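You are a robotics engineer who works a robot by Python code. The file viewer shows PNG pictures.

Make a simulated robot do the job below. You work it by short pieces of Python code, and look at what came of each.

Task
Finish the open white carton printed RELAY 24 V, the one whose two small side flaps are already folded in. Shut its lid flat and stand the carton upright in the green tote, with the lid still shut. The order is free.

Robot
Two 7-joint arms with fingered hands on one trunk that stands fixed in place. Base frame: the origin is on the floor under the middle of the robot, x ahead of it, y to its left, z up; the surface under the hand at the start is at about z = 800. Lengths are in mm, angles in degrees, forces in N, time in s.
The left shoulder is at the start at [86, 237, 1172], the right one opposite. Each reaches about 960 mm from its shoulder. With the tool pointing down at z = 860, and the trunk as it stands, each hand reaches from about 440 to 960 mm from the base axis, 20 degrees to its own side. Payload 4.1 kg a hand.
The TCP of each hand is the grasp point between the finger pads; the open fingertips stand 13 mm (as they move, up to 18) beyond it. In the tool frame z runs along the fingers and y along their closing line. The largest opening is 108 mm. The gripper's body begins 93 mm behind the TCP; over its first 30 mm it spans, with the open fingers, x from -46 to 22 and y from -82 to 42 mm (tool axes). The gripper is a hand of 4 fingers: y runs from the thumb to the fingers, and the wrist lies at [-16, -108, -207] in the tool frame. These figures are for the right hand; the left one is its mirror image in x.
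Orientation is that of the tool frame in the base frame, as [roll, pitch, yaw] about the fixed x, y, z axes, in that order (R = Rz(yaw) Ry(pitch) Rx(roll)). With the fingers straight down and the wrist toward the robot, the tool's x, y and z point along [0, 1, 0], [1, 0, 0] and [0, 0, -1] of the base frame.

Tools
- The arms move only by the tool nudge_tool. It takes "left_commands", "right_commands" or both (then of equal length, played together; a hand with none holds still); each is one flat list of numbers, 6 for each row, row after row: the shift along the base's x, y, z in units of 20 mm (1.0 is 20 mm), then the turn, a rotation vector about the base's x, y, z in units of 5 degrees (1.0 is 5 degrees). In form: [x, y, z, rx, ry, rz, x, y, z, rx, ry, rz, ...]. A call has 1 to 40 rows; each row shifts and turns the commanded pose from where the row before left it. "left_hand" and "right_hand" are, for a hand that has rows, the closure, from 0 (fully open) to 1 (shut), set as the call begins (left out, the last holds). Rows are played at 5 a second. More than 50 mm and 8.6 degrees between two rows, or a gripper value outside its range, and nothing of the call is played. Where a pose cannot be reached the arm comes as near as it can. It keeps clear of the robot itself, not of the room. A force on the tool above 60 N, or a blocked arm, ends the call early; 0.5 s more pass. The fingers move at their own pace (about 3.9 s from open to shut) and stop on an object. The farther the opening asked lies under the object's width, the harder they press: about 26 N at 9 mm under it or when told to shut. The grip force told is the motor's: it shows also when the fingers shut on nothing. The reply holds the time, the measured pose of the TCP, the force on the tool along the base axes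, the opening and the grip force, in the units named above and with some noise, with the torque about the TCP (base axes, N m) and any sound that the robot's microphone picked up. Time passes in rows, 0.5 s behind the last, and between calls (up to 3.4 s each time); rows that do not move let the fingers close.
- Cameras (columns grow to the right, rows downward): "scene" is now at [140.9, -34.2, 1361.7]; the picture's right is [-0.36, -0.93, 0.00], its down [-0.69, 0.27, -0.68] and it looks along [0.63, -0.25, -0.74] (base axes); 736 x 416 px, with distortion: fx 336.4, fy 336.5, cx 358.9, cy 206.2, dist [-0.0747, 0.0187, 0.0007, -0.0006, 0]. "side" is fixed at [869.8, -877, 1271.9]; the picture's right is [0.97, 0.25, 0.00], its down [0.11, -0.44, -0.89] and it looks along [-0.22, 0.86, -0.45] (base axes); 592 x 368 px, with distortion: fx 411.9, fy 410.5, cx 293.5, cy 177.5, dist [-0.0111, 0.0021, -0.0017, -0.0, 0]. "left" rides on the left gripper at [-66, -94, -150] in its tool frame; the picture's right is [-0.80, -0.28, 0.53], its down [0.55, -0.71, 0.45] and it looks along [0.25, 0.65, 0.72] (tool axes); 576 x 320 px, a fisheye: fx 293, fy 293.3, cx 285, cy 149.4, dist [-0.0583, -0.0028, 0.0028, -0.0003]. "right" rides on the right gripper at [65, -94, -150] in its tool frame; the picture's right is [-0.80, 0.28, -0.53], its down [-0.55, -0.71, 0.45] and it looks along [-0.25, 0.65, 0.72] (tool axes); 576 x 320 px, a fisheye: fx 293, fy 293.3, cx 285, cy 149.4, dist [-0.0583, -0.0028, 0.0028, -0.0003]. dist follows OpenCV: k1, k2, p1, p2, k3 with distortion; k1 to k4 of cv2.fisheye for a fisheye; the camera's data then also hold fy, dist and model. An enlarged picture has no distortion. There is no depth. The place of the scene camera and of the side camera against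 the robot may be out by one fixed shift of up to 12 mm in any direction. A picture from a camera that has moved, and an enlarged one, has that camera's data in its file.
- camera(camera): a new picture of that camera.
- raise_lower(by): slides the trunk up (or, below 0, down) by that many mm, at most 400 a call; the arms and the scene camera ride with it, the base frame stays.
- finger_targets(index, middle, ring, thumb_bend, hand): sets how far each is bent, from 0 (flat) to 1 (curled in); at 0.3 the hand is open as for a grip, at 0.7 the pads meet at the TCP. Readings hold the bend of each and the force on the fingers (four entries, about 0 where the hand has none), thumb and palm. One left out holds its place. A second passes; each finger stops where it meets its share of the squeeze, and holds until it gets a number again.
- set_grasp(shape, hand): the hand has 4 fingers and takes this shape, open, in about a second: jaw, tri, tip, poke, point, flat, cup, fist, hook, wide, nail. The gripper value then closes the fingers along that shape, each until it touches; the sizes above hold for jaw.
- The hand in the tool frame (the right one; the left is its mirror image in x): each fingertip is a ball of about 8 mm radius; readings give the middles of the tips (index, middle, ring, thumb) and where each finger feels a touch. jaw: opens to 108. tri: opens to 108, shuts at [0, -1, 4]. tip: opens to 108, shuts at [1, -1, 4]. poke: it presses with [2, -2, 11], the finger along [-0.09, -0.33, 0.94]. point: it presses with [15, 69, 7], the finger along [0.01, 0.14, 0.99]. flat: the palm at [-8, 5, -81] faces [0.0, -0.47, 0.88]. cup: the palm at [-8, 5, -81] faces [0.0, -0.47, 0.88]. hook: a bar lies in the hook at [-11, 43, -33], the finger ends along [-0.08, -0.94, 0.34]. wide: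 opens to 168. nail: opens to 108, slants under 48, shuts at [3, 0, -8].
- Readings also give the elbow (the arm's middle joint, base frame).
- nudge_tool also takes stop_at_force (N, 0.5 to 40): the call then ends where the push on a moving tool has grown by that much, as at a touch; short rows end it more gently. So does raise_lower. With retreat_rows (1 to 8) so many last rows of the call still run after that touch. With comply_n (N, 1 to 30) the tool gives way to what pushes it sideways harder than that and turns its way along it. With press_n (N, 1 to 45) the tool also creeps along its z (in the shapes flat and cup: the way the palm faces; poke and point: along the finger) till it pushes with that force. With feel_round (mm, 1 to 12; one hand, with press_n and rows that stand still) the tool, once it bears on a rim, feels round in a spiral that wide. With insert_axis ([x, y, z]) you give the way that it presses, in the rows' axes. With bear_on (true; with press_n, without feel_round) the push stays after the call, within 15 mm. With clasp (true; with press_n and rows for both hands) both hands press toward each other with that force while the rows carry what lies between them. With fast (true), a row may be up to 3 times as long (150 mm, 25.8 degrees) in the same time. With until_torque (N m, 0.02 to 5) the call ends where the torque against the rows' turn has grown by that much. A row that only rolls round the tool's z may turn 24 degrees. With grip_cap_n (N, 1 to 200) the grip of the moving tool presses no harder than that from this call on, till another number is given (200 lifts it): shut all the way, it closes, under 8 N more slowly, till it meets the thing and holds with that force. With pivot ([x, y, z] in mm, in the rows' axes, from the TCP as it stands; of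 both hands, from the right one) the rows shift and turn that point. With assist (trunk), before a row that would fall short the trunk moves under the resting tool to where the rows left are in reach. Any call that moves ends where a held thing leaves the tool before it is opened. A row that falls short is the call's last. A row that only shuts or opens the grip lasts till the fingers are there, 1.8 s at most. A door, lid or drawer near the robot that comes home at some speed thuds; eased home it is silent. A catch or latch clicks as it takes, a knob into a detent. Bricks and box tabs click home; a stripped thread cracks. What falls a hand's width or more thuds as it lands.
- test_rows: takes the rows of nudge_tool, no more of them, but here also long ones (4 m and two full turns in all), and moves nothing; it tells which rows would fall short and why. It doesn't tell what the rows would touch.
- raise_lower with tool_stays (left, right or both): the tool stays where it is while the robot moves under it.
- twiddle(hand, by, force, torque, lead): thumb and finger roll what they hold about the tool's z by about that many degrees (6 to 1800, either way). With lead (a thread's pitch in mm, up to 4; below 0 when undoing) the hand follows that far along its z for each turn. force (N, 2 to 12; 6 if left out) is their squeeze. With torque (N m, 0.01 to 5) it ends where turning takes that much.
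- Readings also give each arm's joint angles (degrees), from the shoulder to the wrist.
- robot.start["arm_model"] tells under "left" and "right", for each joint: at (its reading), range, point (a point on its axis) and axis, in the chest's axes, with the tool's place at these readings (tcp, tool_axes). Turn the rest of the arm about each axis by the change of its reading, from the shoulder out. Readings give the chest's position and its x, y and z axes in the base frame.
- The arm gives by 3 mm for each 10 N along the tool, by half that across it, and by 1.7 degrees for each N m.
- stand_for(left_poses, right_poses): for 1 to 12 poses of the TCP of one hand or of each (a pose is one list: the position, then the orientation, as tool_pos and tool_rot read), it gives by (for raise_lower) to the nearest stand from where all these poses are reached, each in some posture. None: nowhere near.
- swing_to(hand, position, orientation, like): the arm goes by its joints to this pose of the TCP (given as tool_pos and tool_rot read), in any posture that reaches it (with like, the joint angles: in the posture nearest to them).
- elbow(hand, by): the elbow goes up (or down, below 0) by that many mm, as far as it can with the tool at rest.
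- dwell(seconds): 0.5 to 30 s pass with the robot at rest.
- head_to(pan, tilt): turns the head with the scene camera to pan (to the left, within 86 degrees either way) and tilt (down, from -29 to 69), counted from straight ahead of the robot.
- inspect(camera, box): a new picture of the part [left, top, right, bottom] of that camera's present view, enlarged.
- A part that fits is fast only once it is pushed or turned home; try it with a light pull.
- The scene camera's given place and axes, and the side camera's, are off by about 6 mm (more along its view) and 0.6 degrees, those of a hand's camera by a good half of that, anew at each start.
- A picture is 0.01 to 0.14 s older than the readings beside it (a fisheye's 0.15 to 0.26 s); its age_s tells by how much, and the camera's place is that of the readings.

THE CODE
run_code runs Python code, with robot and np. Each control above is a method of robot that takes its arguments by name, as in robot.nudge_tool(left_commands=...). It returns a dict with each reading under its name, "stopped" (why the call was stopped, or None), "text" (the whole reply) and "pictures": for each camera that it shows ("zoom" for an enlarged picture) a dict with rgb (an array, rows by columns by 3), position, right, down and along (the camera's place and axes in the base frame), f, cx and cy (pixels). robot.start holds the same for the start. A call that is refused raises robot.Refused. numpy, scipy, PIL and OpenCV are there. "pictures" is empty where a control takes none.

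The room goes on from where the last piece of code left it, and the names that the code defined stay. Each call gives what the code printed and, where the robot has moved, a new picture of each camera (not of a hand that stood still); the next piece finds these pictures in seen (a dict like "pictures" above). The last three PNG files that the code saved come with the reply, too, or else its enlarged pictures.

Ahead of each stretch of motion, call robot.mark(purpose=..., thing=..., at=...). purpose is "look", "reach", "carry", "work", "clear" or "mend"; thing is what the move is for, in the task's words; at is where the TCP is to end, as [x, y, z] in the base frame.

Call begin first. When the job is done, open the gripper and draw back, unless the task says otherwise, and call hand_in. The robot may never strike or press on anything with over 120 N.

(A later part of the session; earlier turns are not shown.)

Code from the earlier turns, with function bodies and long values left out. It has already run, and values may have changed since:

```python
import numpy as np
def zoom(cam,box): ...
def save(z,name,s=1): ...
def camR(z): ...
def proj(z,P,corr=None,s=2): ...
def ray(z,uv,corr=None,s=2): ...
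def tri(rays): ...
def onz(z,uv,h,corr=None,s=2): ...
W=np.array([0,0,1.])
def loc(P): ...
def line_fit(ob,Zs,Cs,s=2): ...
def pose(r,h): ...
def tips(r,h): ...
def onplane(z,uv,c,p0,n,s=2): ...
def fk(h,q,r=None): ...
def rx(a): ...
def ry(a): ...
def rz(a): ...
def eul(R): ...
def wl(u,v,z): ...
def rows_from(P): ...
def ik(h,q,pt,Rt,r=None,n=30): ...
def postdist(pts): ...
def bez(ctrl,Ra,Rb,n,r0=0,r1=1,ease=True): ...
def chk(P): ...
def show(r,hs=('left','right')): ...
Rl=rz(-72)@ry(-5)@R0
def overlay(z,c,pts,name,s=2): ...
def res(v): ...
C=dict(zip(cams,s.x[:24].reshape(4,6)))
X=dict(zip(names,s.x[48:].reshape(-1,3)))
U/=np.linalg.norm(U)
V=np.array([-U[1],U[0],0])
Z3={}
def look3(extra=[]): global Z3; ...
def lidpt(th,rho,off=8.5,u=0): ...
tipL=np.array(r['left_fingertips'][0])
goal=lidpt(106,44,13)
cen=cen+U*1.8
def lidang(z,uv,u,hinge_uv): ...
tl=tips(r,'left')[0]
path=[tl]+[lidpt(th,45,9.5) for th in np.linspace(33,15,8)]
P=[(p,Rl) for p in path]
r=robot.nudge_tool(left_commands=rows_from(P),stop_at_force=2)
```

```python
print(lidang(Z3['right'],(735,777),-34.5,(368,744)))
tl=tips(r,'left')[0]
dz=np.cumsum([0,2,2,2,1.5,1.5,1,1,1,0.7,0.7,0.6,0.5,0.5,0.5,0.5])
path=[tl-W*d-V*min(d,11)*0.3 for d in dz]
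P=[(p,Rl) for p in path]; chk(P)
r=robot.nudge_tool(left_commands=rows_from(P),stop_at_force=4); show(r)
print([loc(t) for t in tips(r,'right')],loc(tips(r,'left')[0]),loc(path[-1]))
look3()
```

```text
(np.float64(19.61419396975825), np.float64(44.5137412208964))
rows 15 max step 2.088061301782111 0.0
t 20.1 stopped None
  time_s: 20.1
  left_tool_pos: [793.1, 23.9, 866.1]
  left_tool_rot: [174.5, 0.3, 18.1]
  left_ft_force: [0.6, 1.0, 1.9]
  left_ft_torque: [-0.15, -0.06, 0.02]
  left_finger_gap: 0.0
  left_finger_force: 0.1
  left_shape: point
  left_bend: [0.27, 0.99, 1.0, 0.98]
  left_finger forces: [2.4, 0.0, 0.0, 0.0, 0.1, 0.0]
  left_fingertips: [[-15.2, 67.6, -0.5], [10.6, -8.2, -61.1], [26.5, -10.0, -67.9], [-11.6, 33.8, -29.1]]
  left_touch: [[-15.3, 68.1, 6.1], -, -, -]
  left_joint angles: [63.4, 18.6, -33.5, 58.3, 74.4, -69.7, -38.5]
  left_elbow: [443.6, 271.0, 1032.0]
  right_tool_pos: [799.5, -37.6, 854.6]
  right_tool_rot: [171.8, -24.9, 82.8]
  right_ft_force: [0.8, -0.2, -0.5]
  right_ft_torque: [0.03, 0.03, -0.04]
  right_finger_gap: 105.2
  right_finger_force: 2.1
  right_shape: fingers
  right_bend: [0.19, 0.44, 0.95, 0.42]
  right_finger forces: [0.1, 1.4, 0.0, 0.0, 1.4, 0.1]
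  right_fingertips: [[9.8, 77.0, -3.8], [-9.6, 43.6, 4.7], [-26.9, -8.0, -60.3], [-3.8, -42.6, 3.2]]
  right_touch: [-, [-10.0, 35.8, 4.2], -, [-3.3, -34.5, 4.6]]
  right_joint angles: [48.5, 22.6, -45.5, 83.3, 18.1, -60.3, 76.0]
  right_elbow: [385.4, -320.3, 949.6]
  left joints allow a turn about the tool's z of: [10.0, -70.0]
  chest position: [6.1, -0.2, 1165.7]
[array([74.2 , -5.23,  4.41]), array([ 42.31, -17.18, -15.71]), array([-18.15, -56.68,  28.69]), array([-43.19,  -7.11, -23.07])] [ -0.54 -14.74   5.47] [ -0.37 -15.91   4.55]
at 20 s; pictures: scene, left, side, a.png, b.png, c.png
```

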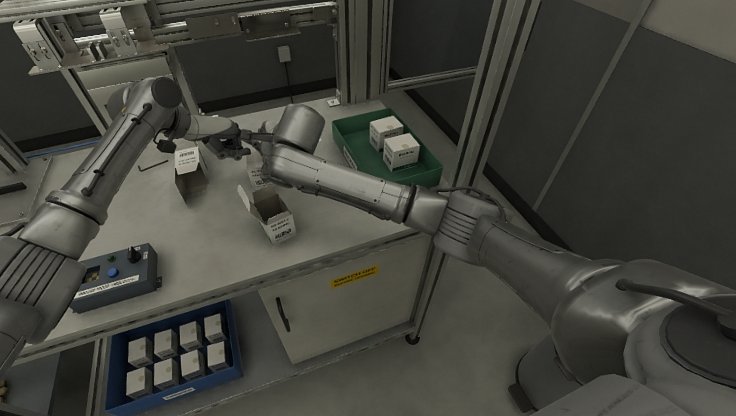

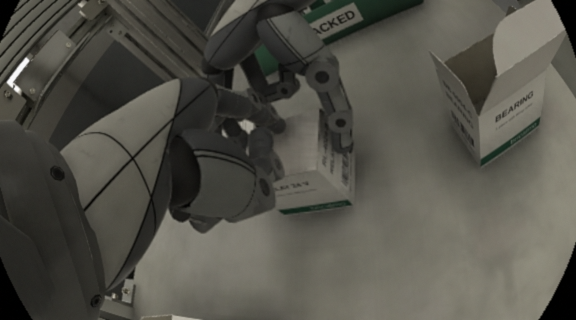

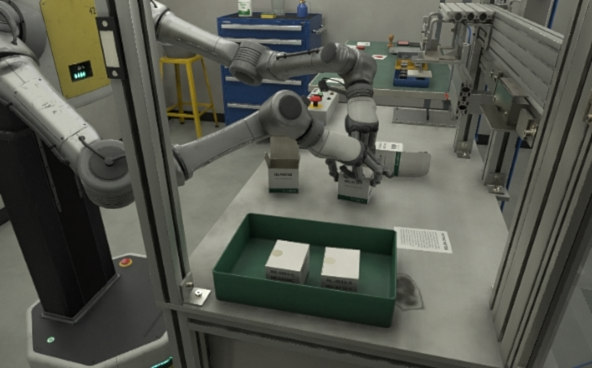

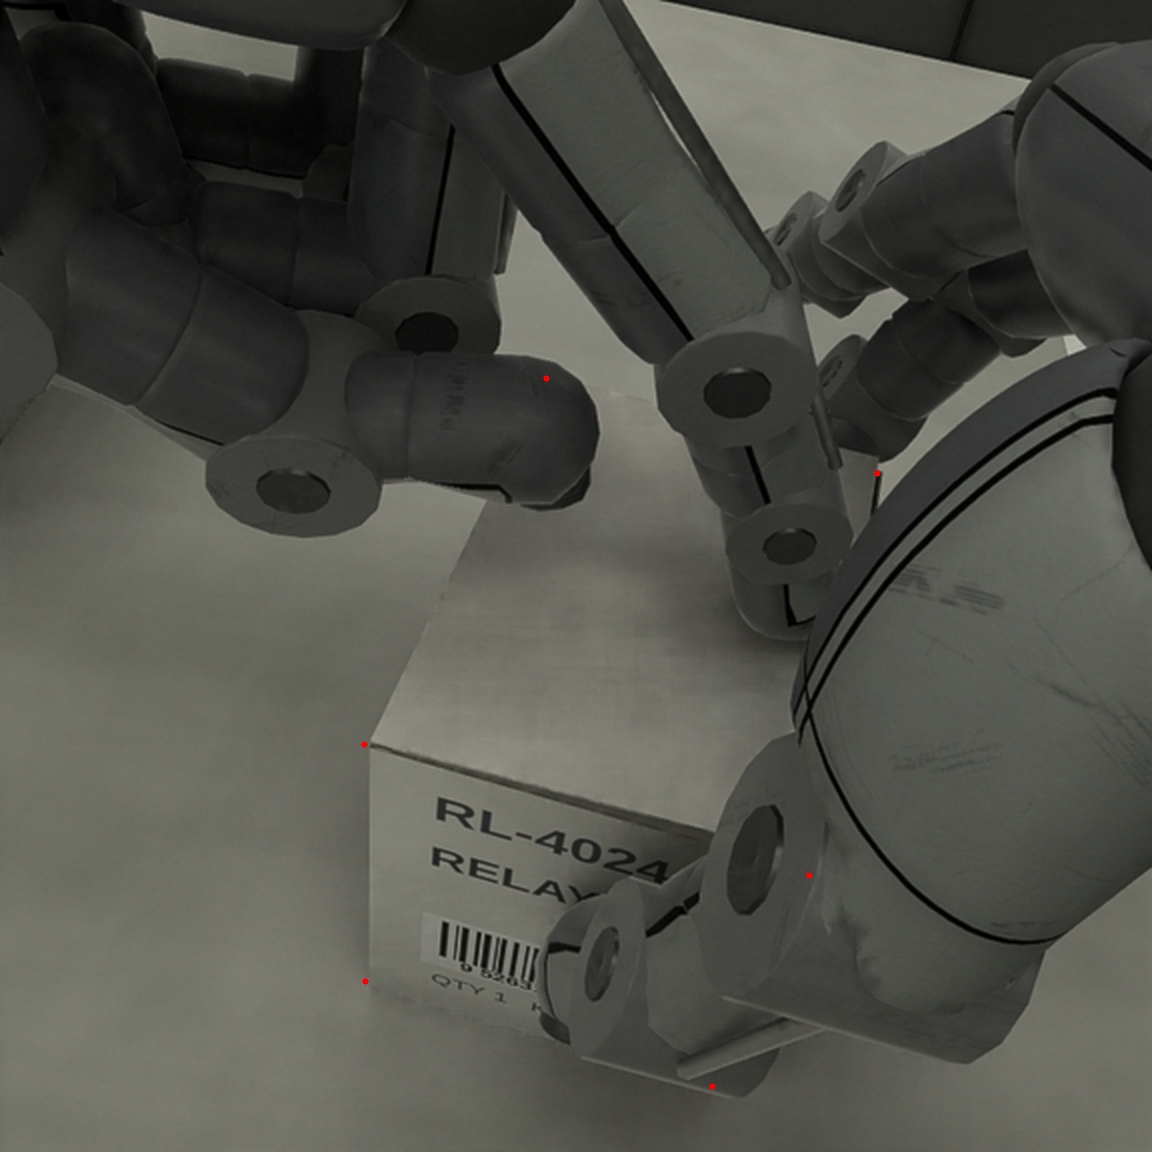

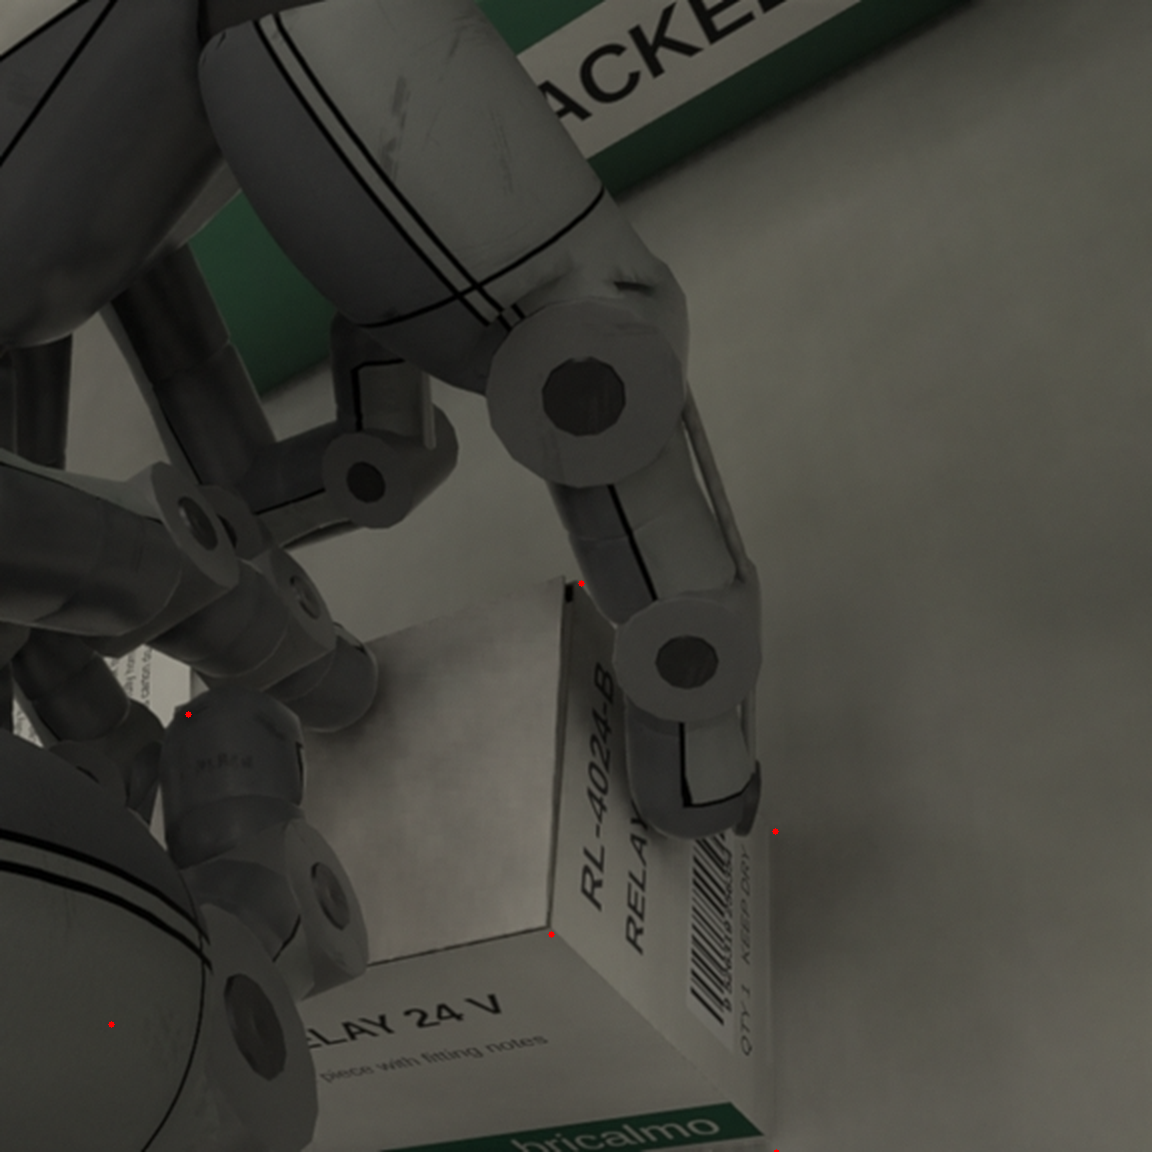

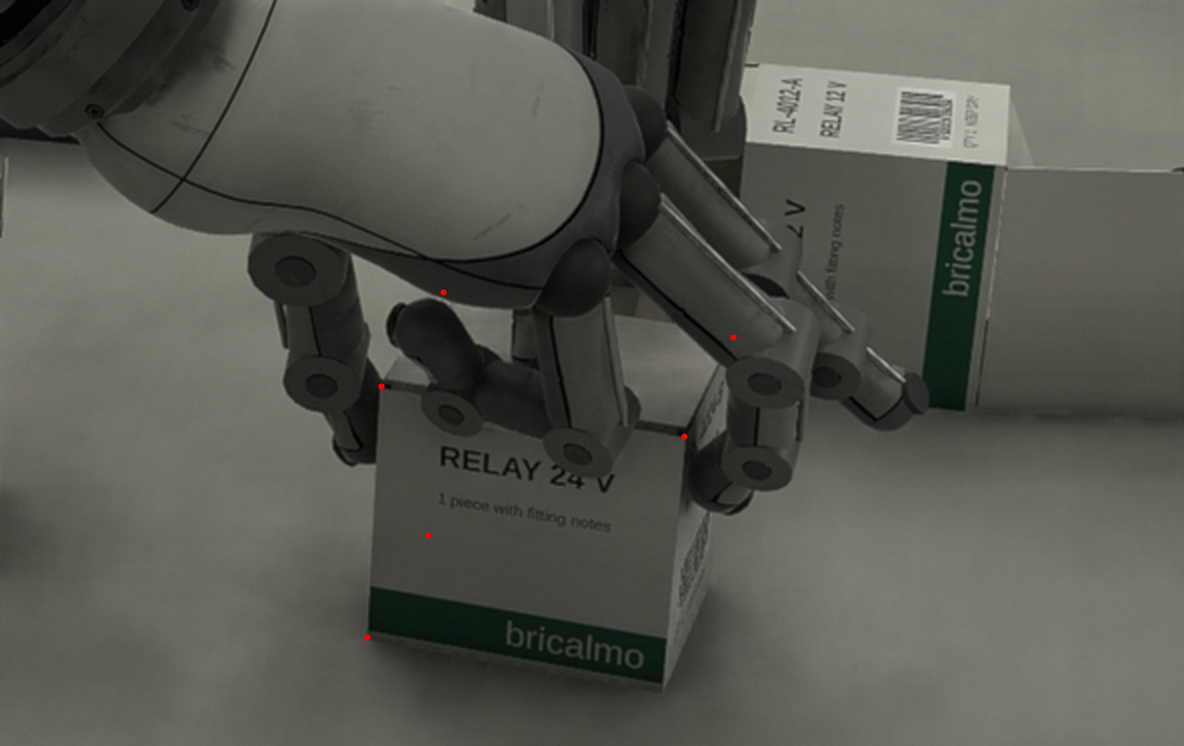

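```python
r=robot.nudge_tool(left_commands=[0,0,-0.5/20,0,0,0]*6,stop_at_force=4); show(r)
print(loc(tips(r,'left')[0]))
a=zoom('left',[285,95,345,180]); b=zoom('side',[330,160,392,200]); c=zoom('right',[210,140,330,260])
save(a,'a.png',2);save(b,'b.png',2);save(c,'c.png',2)
```

```text
t 22.1 stopped stopped in row 6 (left hand): the force on the tool changed by as much as was asked; the commanded pose now lies on the row's line, as far along as the tool got
  time_s: 22.1
  left_tool_pos: [793.1, 21.8, 866.2]
  left_tool_rot: [174.0, 0.2, 18.1]
  left_ft_force: [0.3, 0.4, 2.8]
  left_ft_torque: [-0.18, -0.02, 0.01]
  left_finger_gap: 0.0
  left_finger_force: 0.0
  left_shape: point
  left_bend: [0.27, 0.99, 1.0, 0.98]
  left_finger forces: [2.4, 0.1, 0.0, 0.0, 0.0, 0.1]
  left_fingertips: [[-15.2, 67.6, -0.5], [10.6, -8.2, -61.1], [26.5, -10.0, -67.9], [-11.6, 33.8, -29.1]]
  left_touch: [[-15.1, 67.2, 5.3], -, -, -]
  left_joint angles: [63.2, 18.6, -33.3, 58.5, 74.4, -69.3, -38.8]
  left_elbow: [440.3, 272.3, 1030.3]
  right_tool_pos: [799.4, -37.7, 854.7]
  right_tool_rot: [171.8, -24.9, 82.8]
  right_ft_force: [-0.1, -0.2, 0.2]
  right_ft_torque: [0.01, -0.05, -0.02]
  right_finger_gap: 105.7
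  right_finger_force: 0.9
  right_shape: fingers
  right_bend: [0.19, 0.44, 0.95, 0.42]
  right_finger forces: [0.0, 1.5, 0.0, 0.0, 1.4, 0.1]
  right_fingertips: [[10.5, 78.2, -4.1], [-9.6, 43.6, 4.7], [-26.9, -8.0, -60.3], [-3.8, -42.6, 3.2]]
  right_touch: [-, [-9.2, 34.9, 4.3], -, [-4.2, -34.8, 5.1]]
  right_joint angles: [48.5, 22.6, -45.4, 83.3, 18.1, -60.3, 76.0]
  right_elbow: [385.4, -320.3, 949.6]
  left joints allow a turn about the tool's z of: [10.0, -70.0]
  chest position: [6.0, -0.2, 1165.6]
  stopped in row 6 (left hand): the force on the tool changed by as much as was asked; the commanded pose now lies on the row's line, as far along as the tool got
[ -0.31 -16.77   6.13]
at 22 s; pictures: scene, side, a.png, b.png, c.png
```

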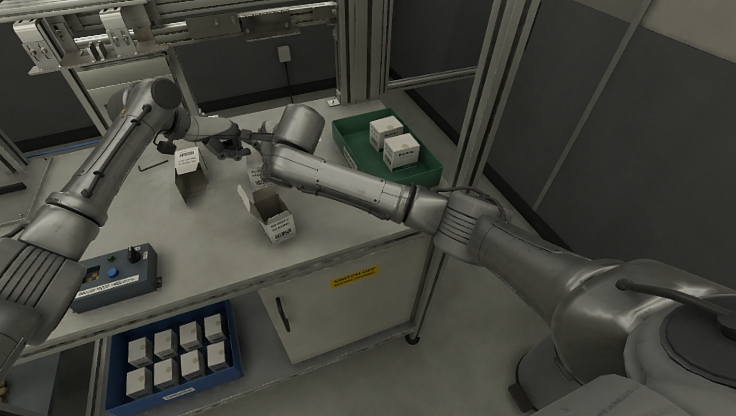

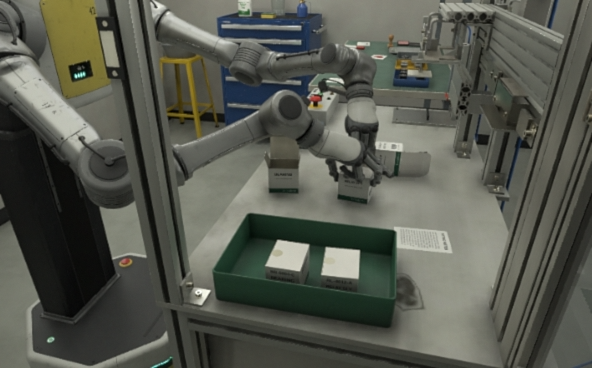

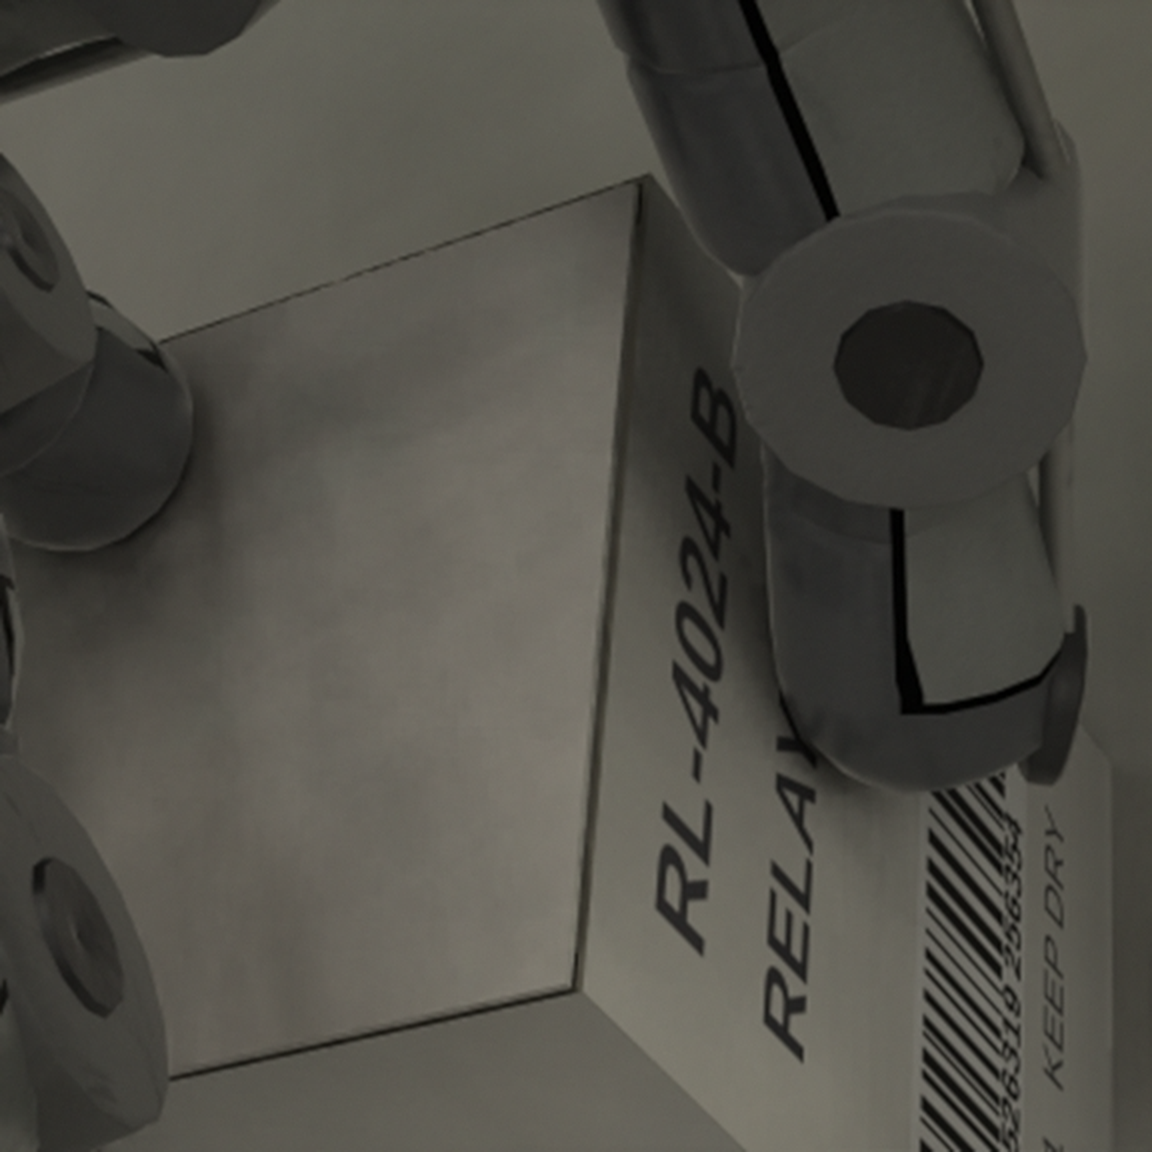

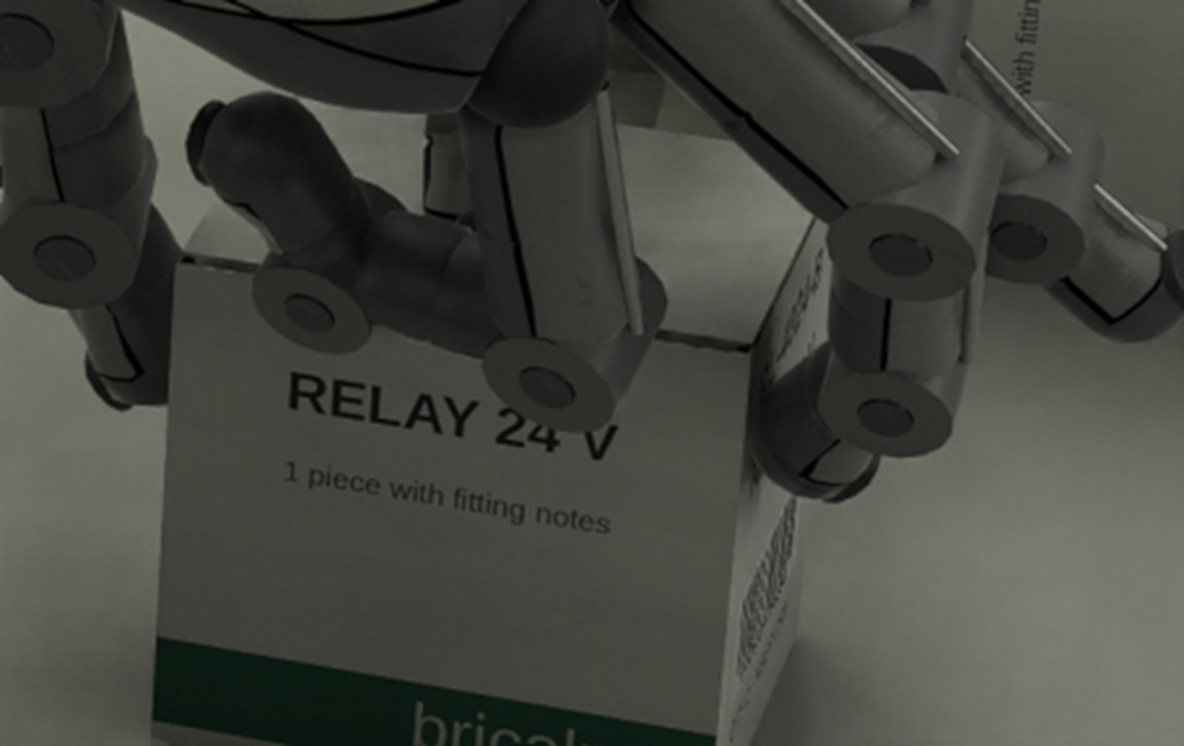

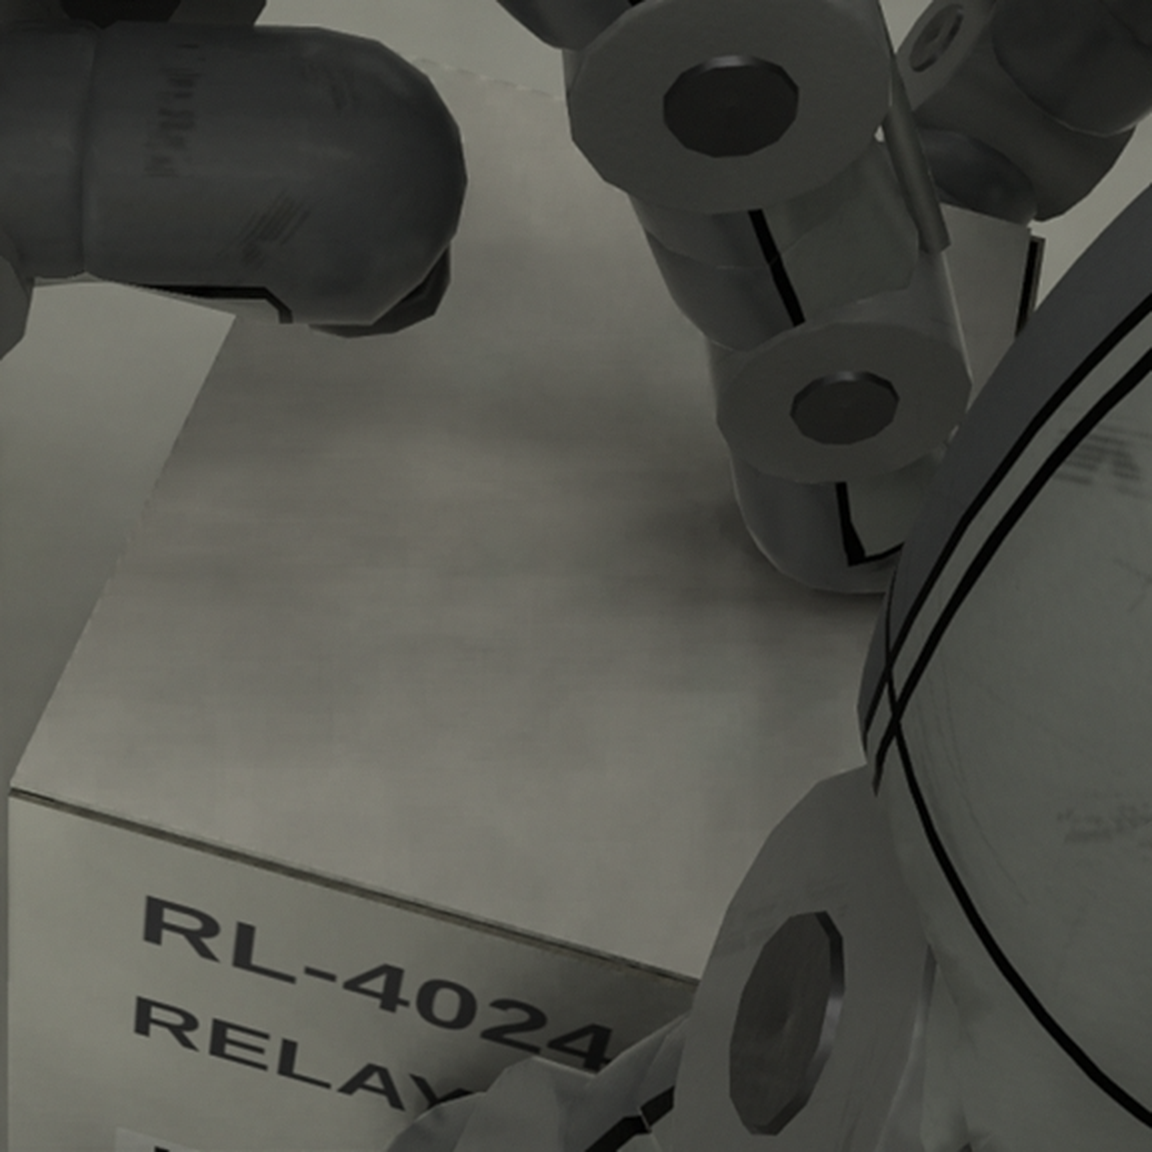

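```python
print([k for k in r if 'sound' in k or 'hear' in k])
pl,RL=pose(r,'left')
endL=np.array([720,210,1000.])
robot.mark(purpose='clear',thing='lid of the carton',at=[float(x) for x in endL])
P=bez([pl,pl+W*20,pl+W*32+V*18],Rl,Rl,5); chk(P)
r=robot.nudge_tool(left_commands=rows_from(P)); show(r)
a=zoom('left',[255,85,375,205]); b=zoom('side',[330,160,392,200]); c=zoom('right',[210,135,335,260])
save(a,'a.png',2);save(b,'b.png',2);save(c,'c.png',2)
```

```text
[]
rows 5 max step 10.774551888858479 0.0
t 23.4 stopped None
  time_s: 23.4
  left_tool_pos: [796.0, 39.2, 898.4]
  left_tool_rot: [174.7, 0.2, 18.2]
  left_ft_force: [-0.7, -0.7, -0.1]
  left_ft_torque: [0.02, 0.03, 0.02]
  left_finger_gap: 103.9
  left_finger_force: 0.1
  left_shape: point
  left_bend: [0.28, 0.99, 1.0, 0.98]
  left_finger forces: [0.0, 0.0, 0.1, 0.0, 0.0, 0.0]
  left_fingertips: [[-15.0, 66.6, -0.1], [10.6, -8.2, -61.1], [26.5, -10.0, -67.9], [-11.6, 33.8, -29.1]]
  left_joint angles: [64.9, 20.7, -32.3, 59.9, 75.3, -72.7, -37.5]
  left_elbow: [448.2, 284.8, 1048.2]
  right_tool_pos: [799.6, -37.6, 854.6]
  right_tool_rot: [171.8, -24.9, 82.8]
  right_ft_force: [0.0, 0.4, 0.5]
  right_ft_torque: [-0.01, -0.02, 0.0]
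  right_finger_gap: 105.5
  right_finger_force: 1.3
  right_shape: fingers
  right_bend: [0.19, 0.44, 0.95, 0.42]
  right_finger forces: [0.0, 1.4, 0.0, 0.0, 1.3, 0.0]
  right_fingertips: [[10.5, 78.2, -4.1], [-9.6, 43.6, 4.7], [-26.9, -8.0, -60.3], [-3.8, -42.6, 3.2]]
  right_touch: [-, [-10.1, 35.7, 3.5], -, [-4.2, -34.9, 5.3]]
  right_joint angles: [48.5, 22.7, -45.4, 83.3, 18.1, -60.4, 76.0]
  right_elbow: [385.4, -320.3, 949.6]
  left joints allow a turn about the tool's z of: [20.0, -100.0]
  chest position: [6.4, -0.1, 1165.7]
at 23 s; pictures: scene, left, side, a.png, b.png, c.png
```

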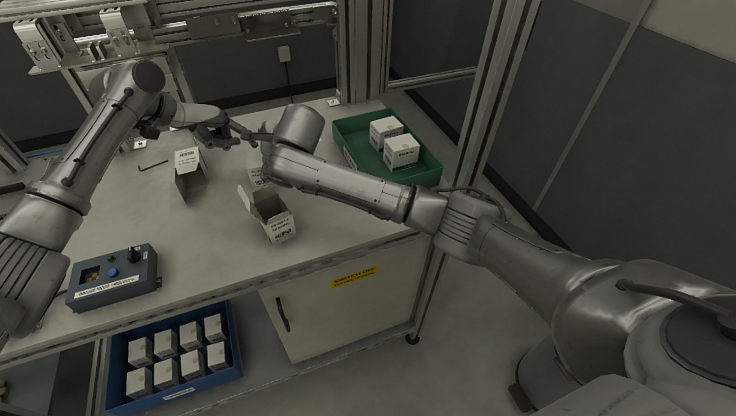

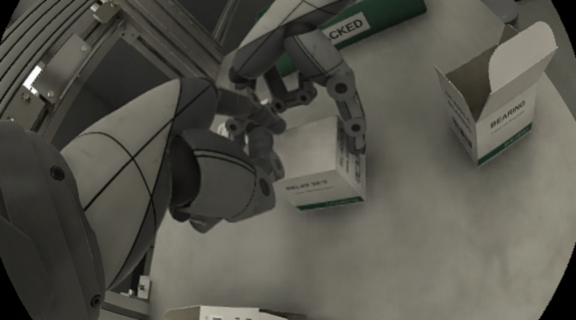

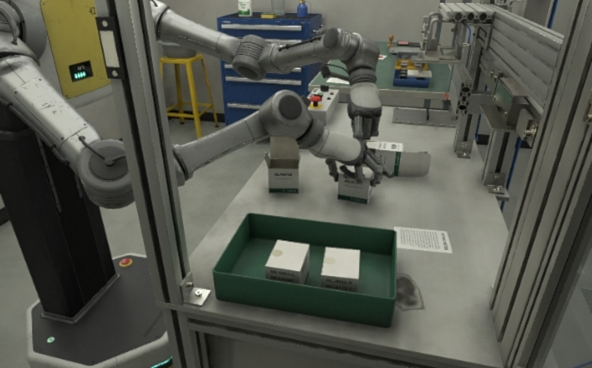

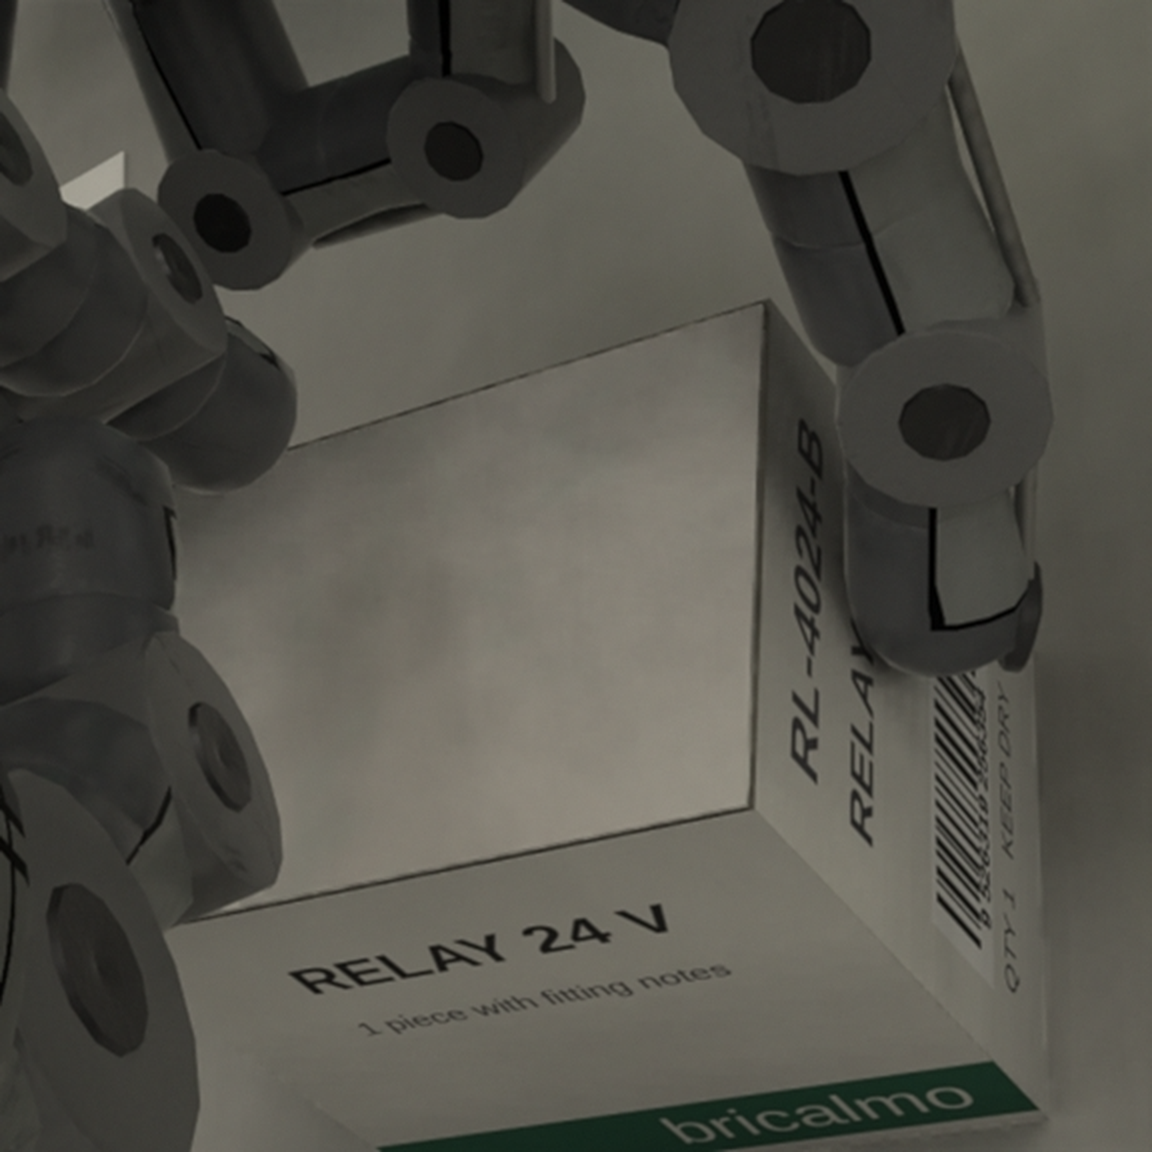

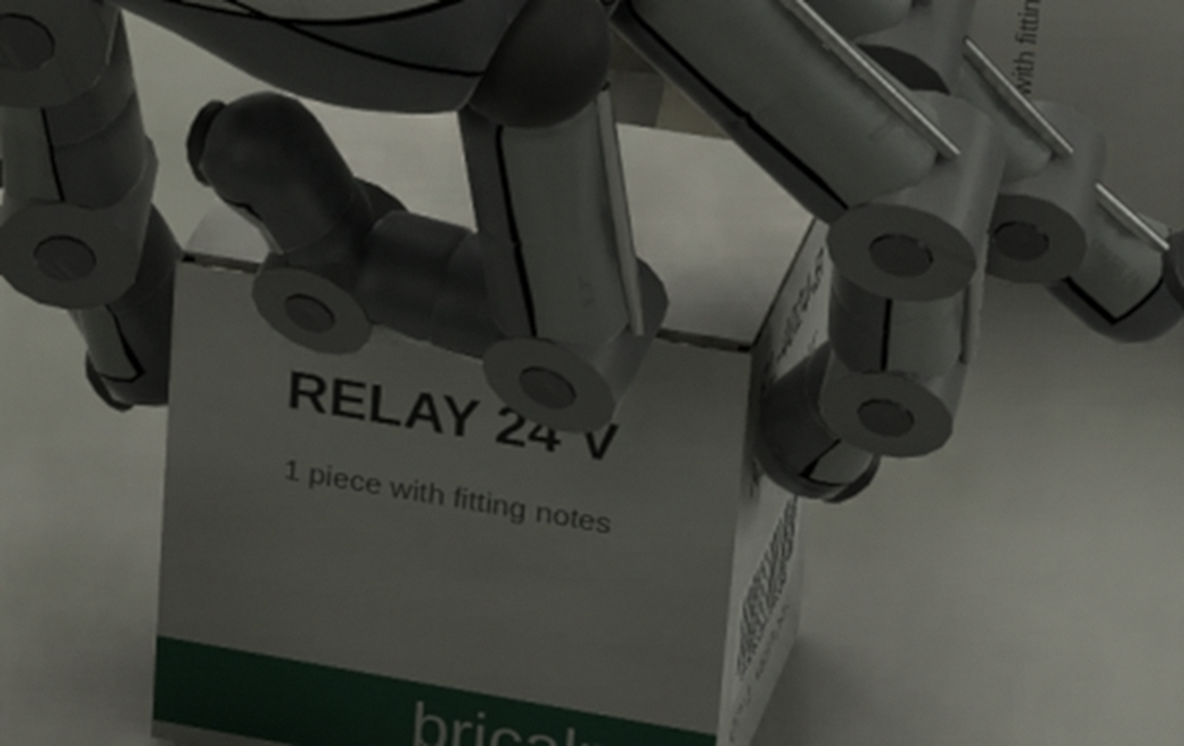

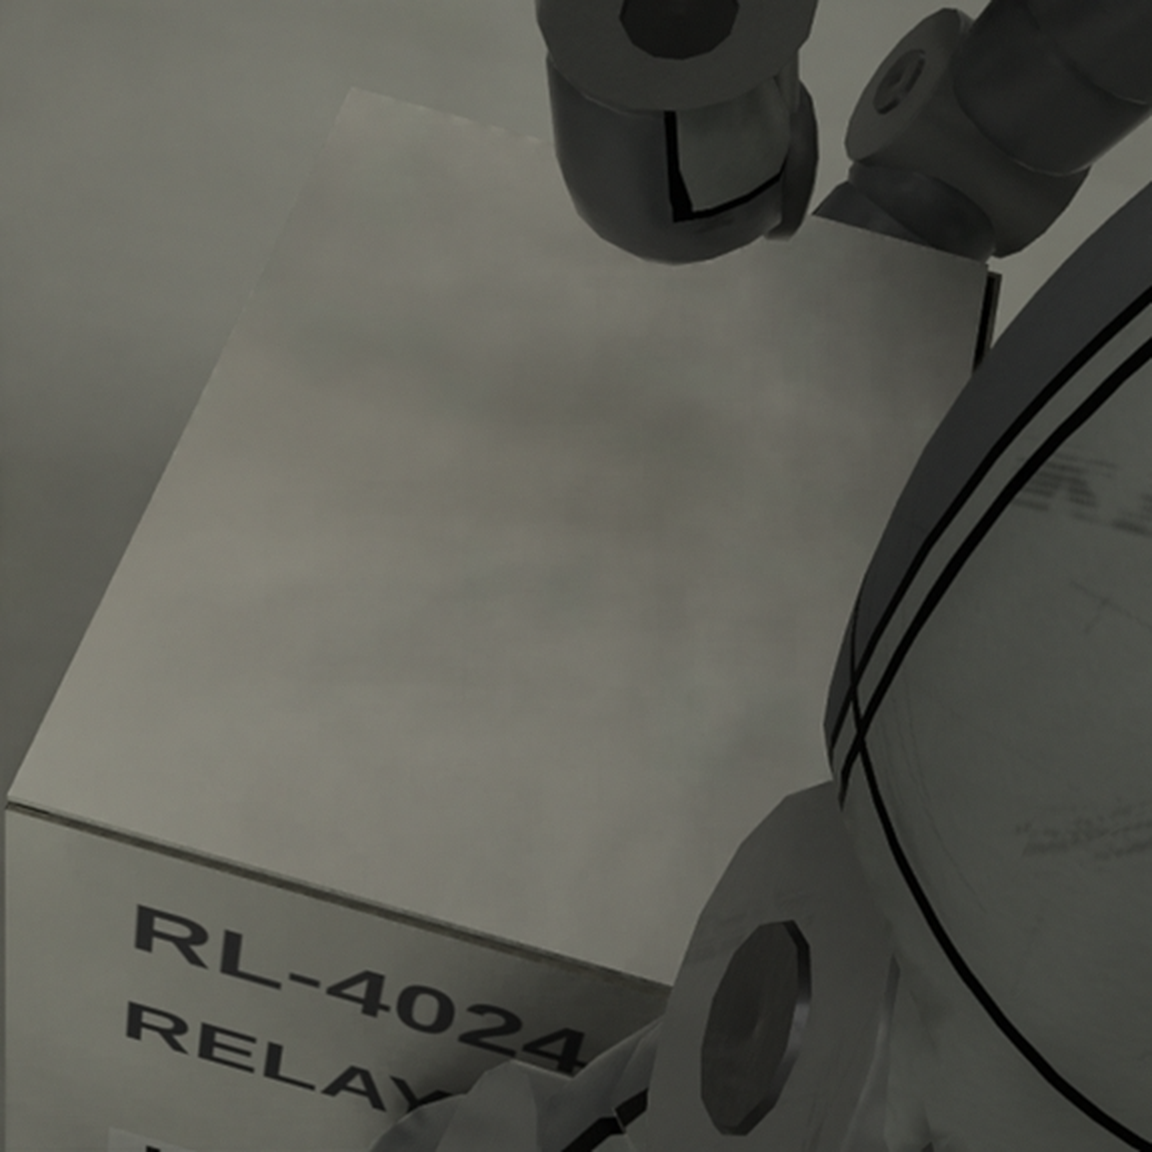

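```python
robot.mark(purpose='reach',thing='carton RELAY 24 V',at=r['right_tool_pos'])
r=robot.finger_targets(index=0.5,hand='right')
pl,RL=pose(r,'left')
endL=np.array([740,200,1000.])
robot.mark(purpose='clear',thing='lid of the carton',at=[float(x) for x in endL])
P=bez([pl,pl+V*70+W*60,endL],Rl,Rl,11); chk(P)
r=robot.nudge_tool(left_commands=rows_from(P),right_commands=[0.0]*66,grip_cap_n=10); show(r)
print([loc(t) for t in tips(r,'right')])
a=zoom('left',[240,40,350,150]); b=zoom('side',[320,150,402,205]); c=zoom('right',[190,100,380,290])
save(a,'a.png',2);save(b,'b.png',2);save(c,'c.png',2)
```

```text
rows 11 max step 26.24843482814811 0.0
t 27.4 stopped None
  time_s: 27.4
  left_tool_pos: [740.0, 200.8, 996.4]
  left_tool_rot: [174.7, 0.3, 18.2]
  left_ft_force: [0.4, 0.2, 0.4]
  left_ft_torque: [0.0, 0.01, -0.02]
  left_finger_gap: 103.9
  left_finger_force: 0.0
  left_shape: point
  left_bend: [0.28, 0.99, 1.0, 0.98]
  left_finger forces: [0.0, 0.1, 0.0, 0.0, 0.0, 0.1]
  left_fingertips: [[-15.0, 66.6, -0.1], [10.6, -8.2, -61.1], [26.5, -10.0, -67.9], [-11.6, 33.8, -29.1]]
  left_joint angles: [58.1, 40.0, -21.7, 81.9, 85.0, -86.8, -32.6]
  left_elbow: [406.0, 415.5, 1060.9]
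  right_tool_pos: [799.6, -36.9, 854.6]
  right_tool_rot: [171.8, -24.9, 82.8]
  right_ft_force: [0.0, 0.2, -0.1]
  right_ft_torque: [0.03, -0.01, -0.04]
  right_finger_gap: 79.0
  right_finger_force: 1.2
  right_shape: fingers
  right_bend: [0.36, 0.44, 0.95, 0.42]
  right_finger forces: [0.1, 1.4, 0.0, 0.1, 1.4, 0.0]
  right_fingertips: [[9.6, 50.9, 7.4], [-9.6, 43.6, 4.7], [-26.9, -8.0, -60.3], [-3.8, -42.6, 3.2]]
  right_touch: [-, [-10.6, 35.8, 4.0], -, [-3.7, -34.8, 4.5]]
  right_joint angles: [48.5, 22.6, -45.4, 83.2, 18.1, -60.3, 76.0]
  right_elbow: [385.4, -320.3, 949.6]
  left joints allow a turn about the tool's z of: [60.0, -210.0]
  right joints allow a turn about the tool's z of: [100.0, -50.0]
  chest position: [6.4, -0.0, 1166.1]
[array([49.99,  1.6 , -9.1 ]), array([ 42.33, -16.48, -15.71]), array([-18.14, -55.97,  28.69]), array([-43.18,  -6.4 , -23.07])]
at 27 s; pictures: scene, right, left, side, a.png, b.png, c.png
```

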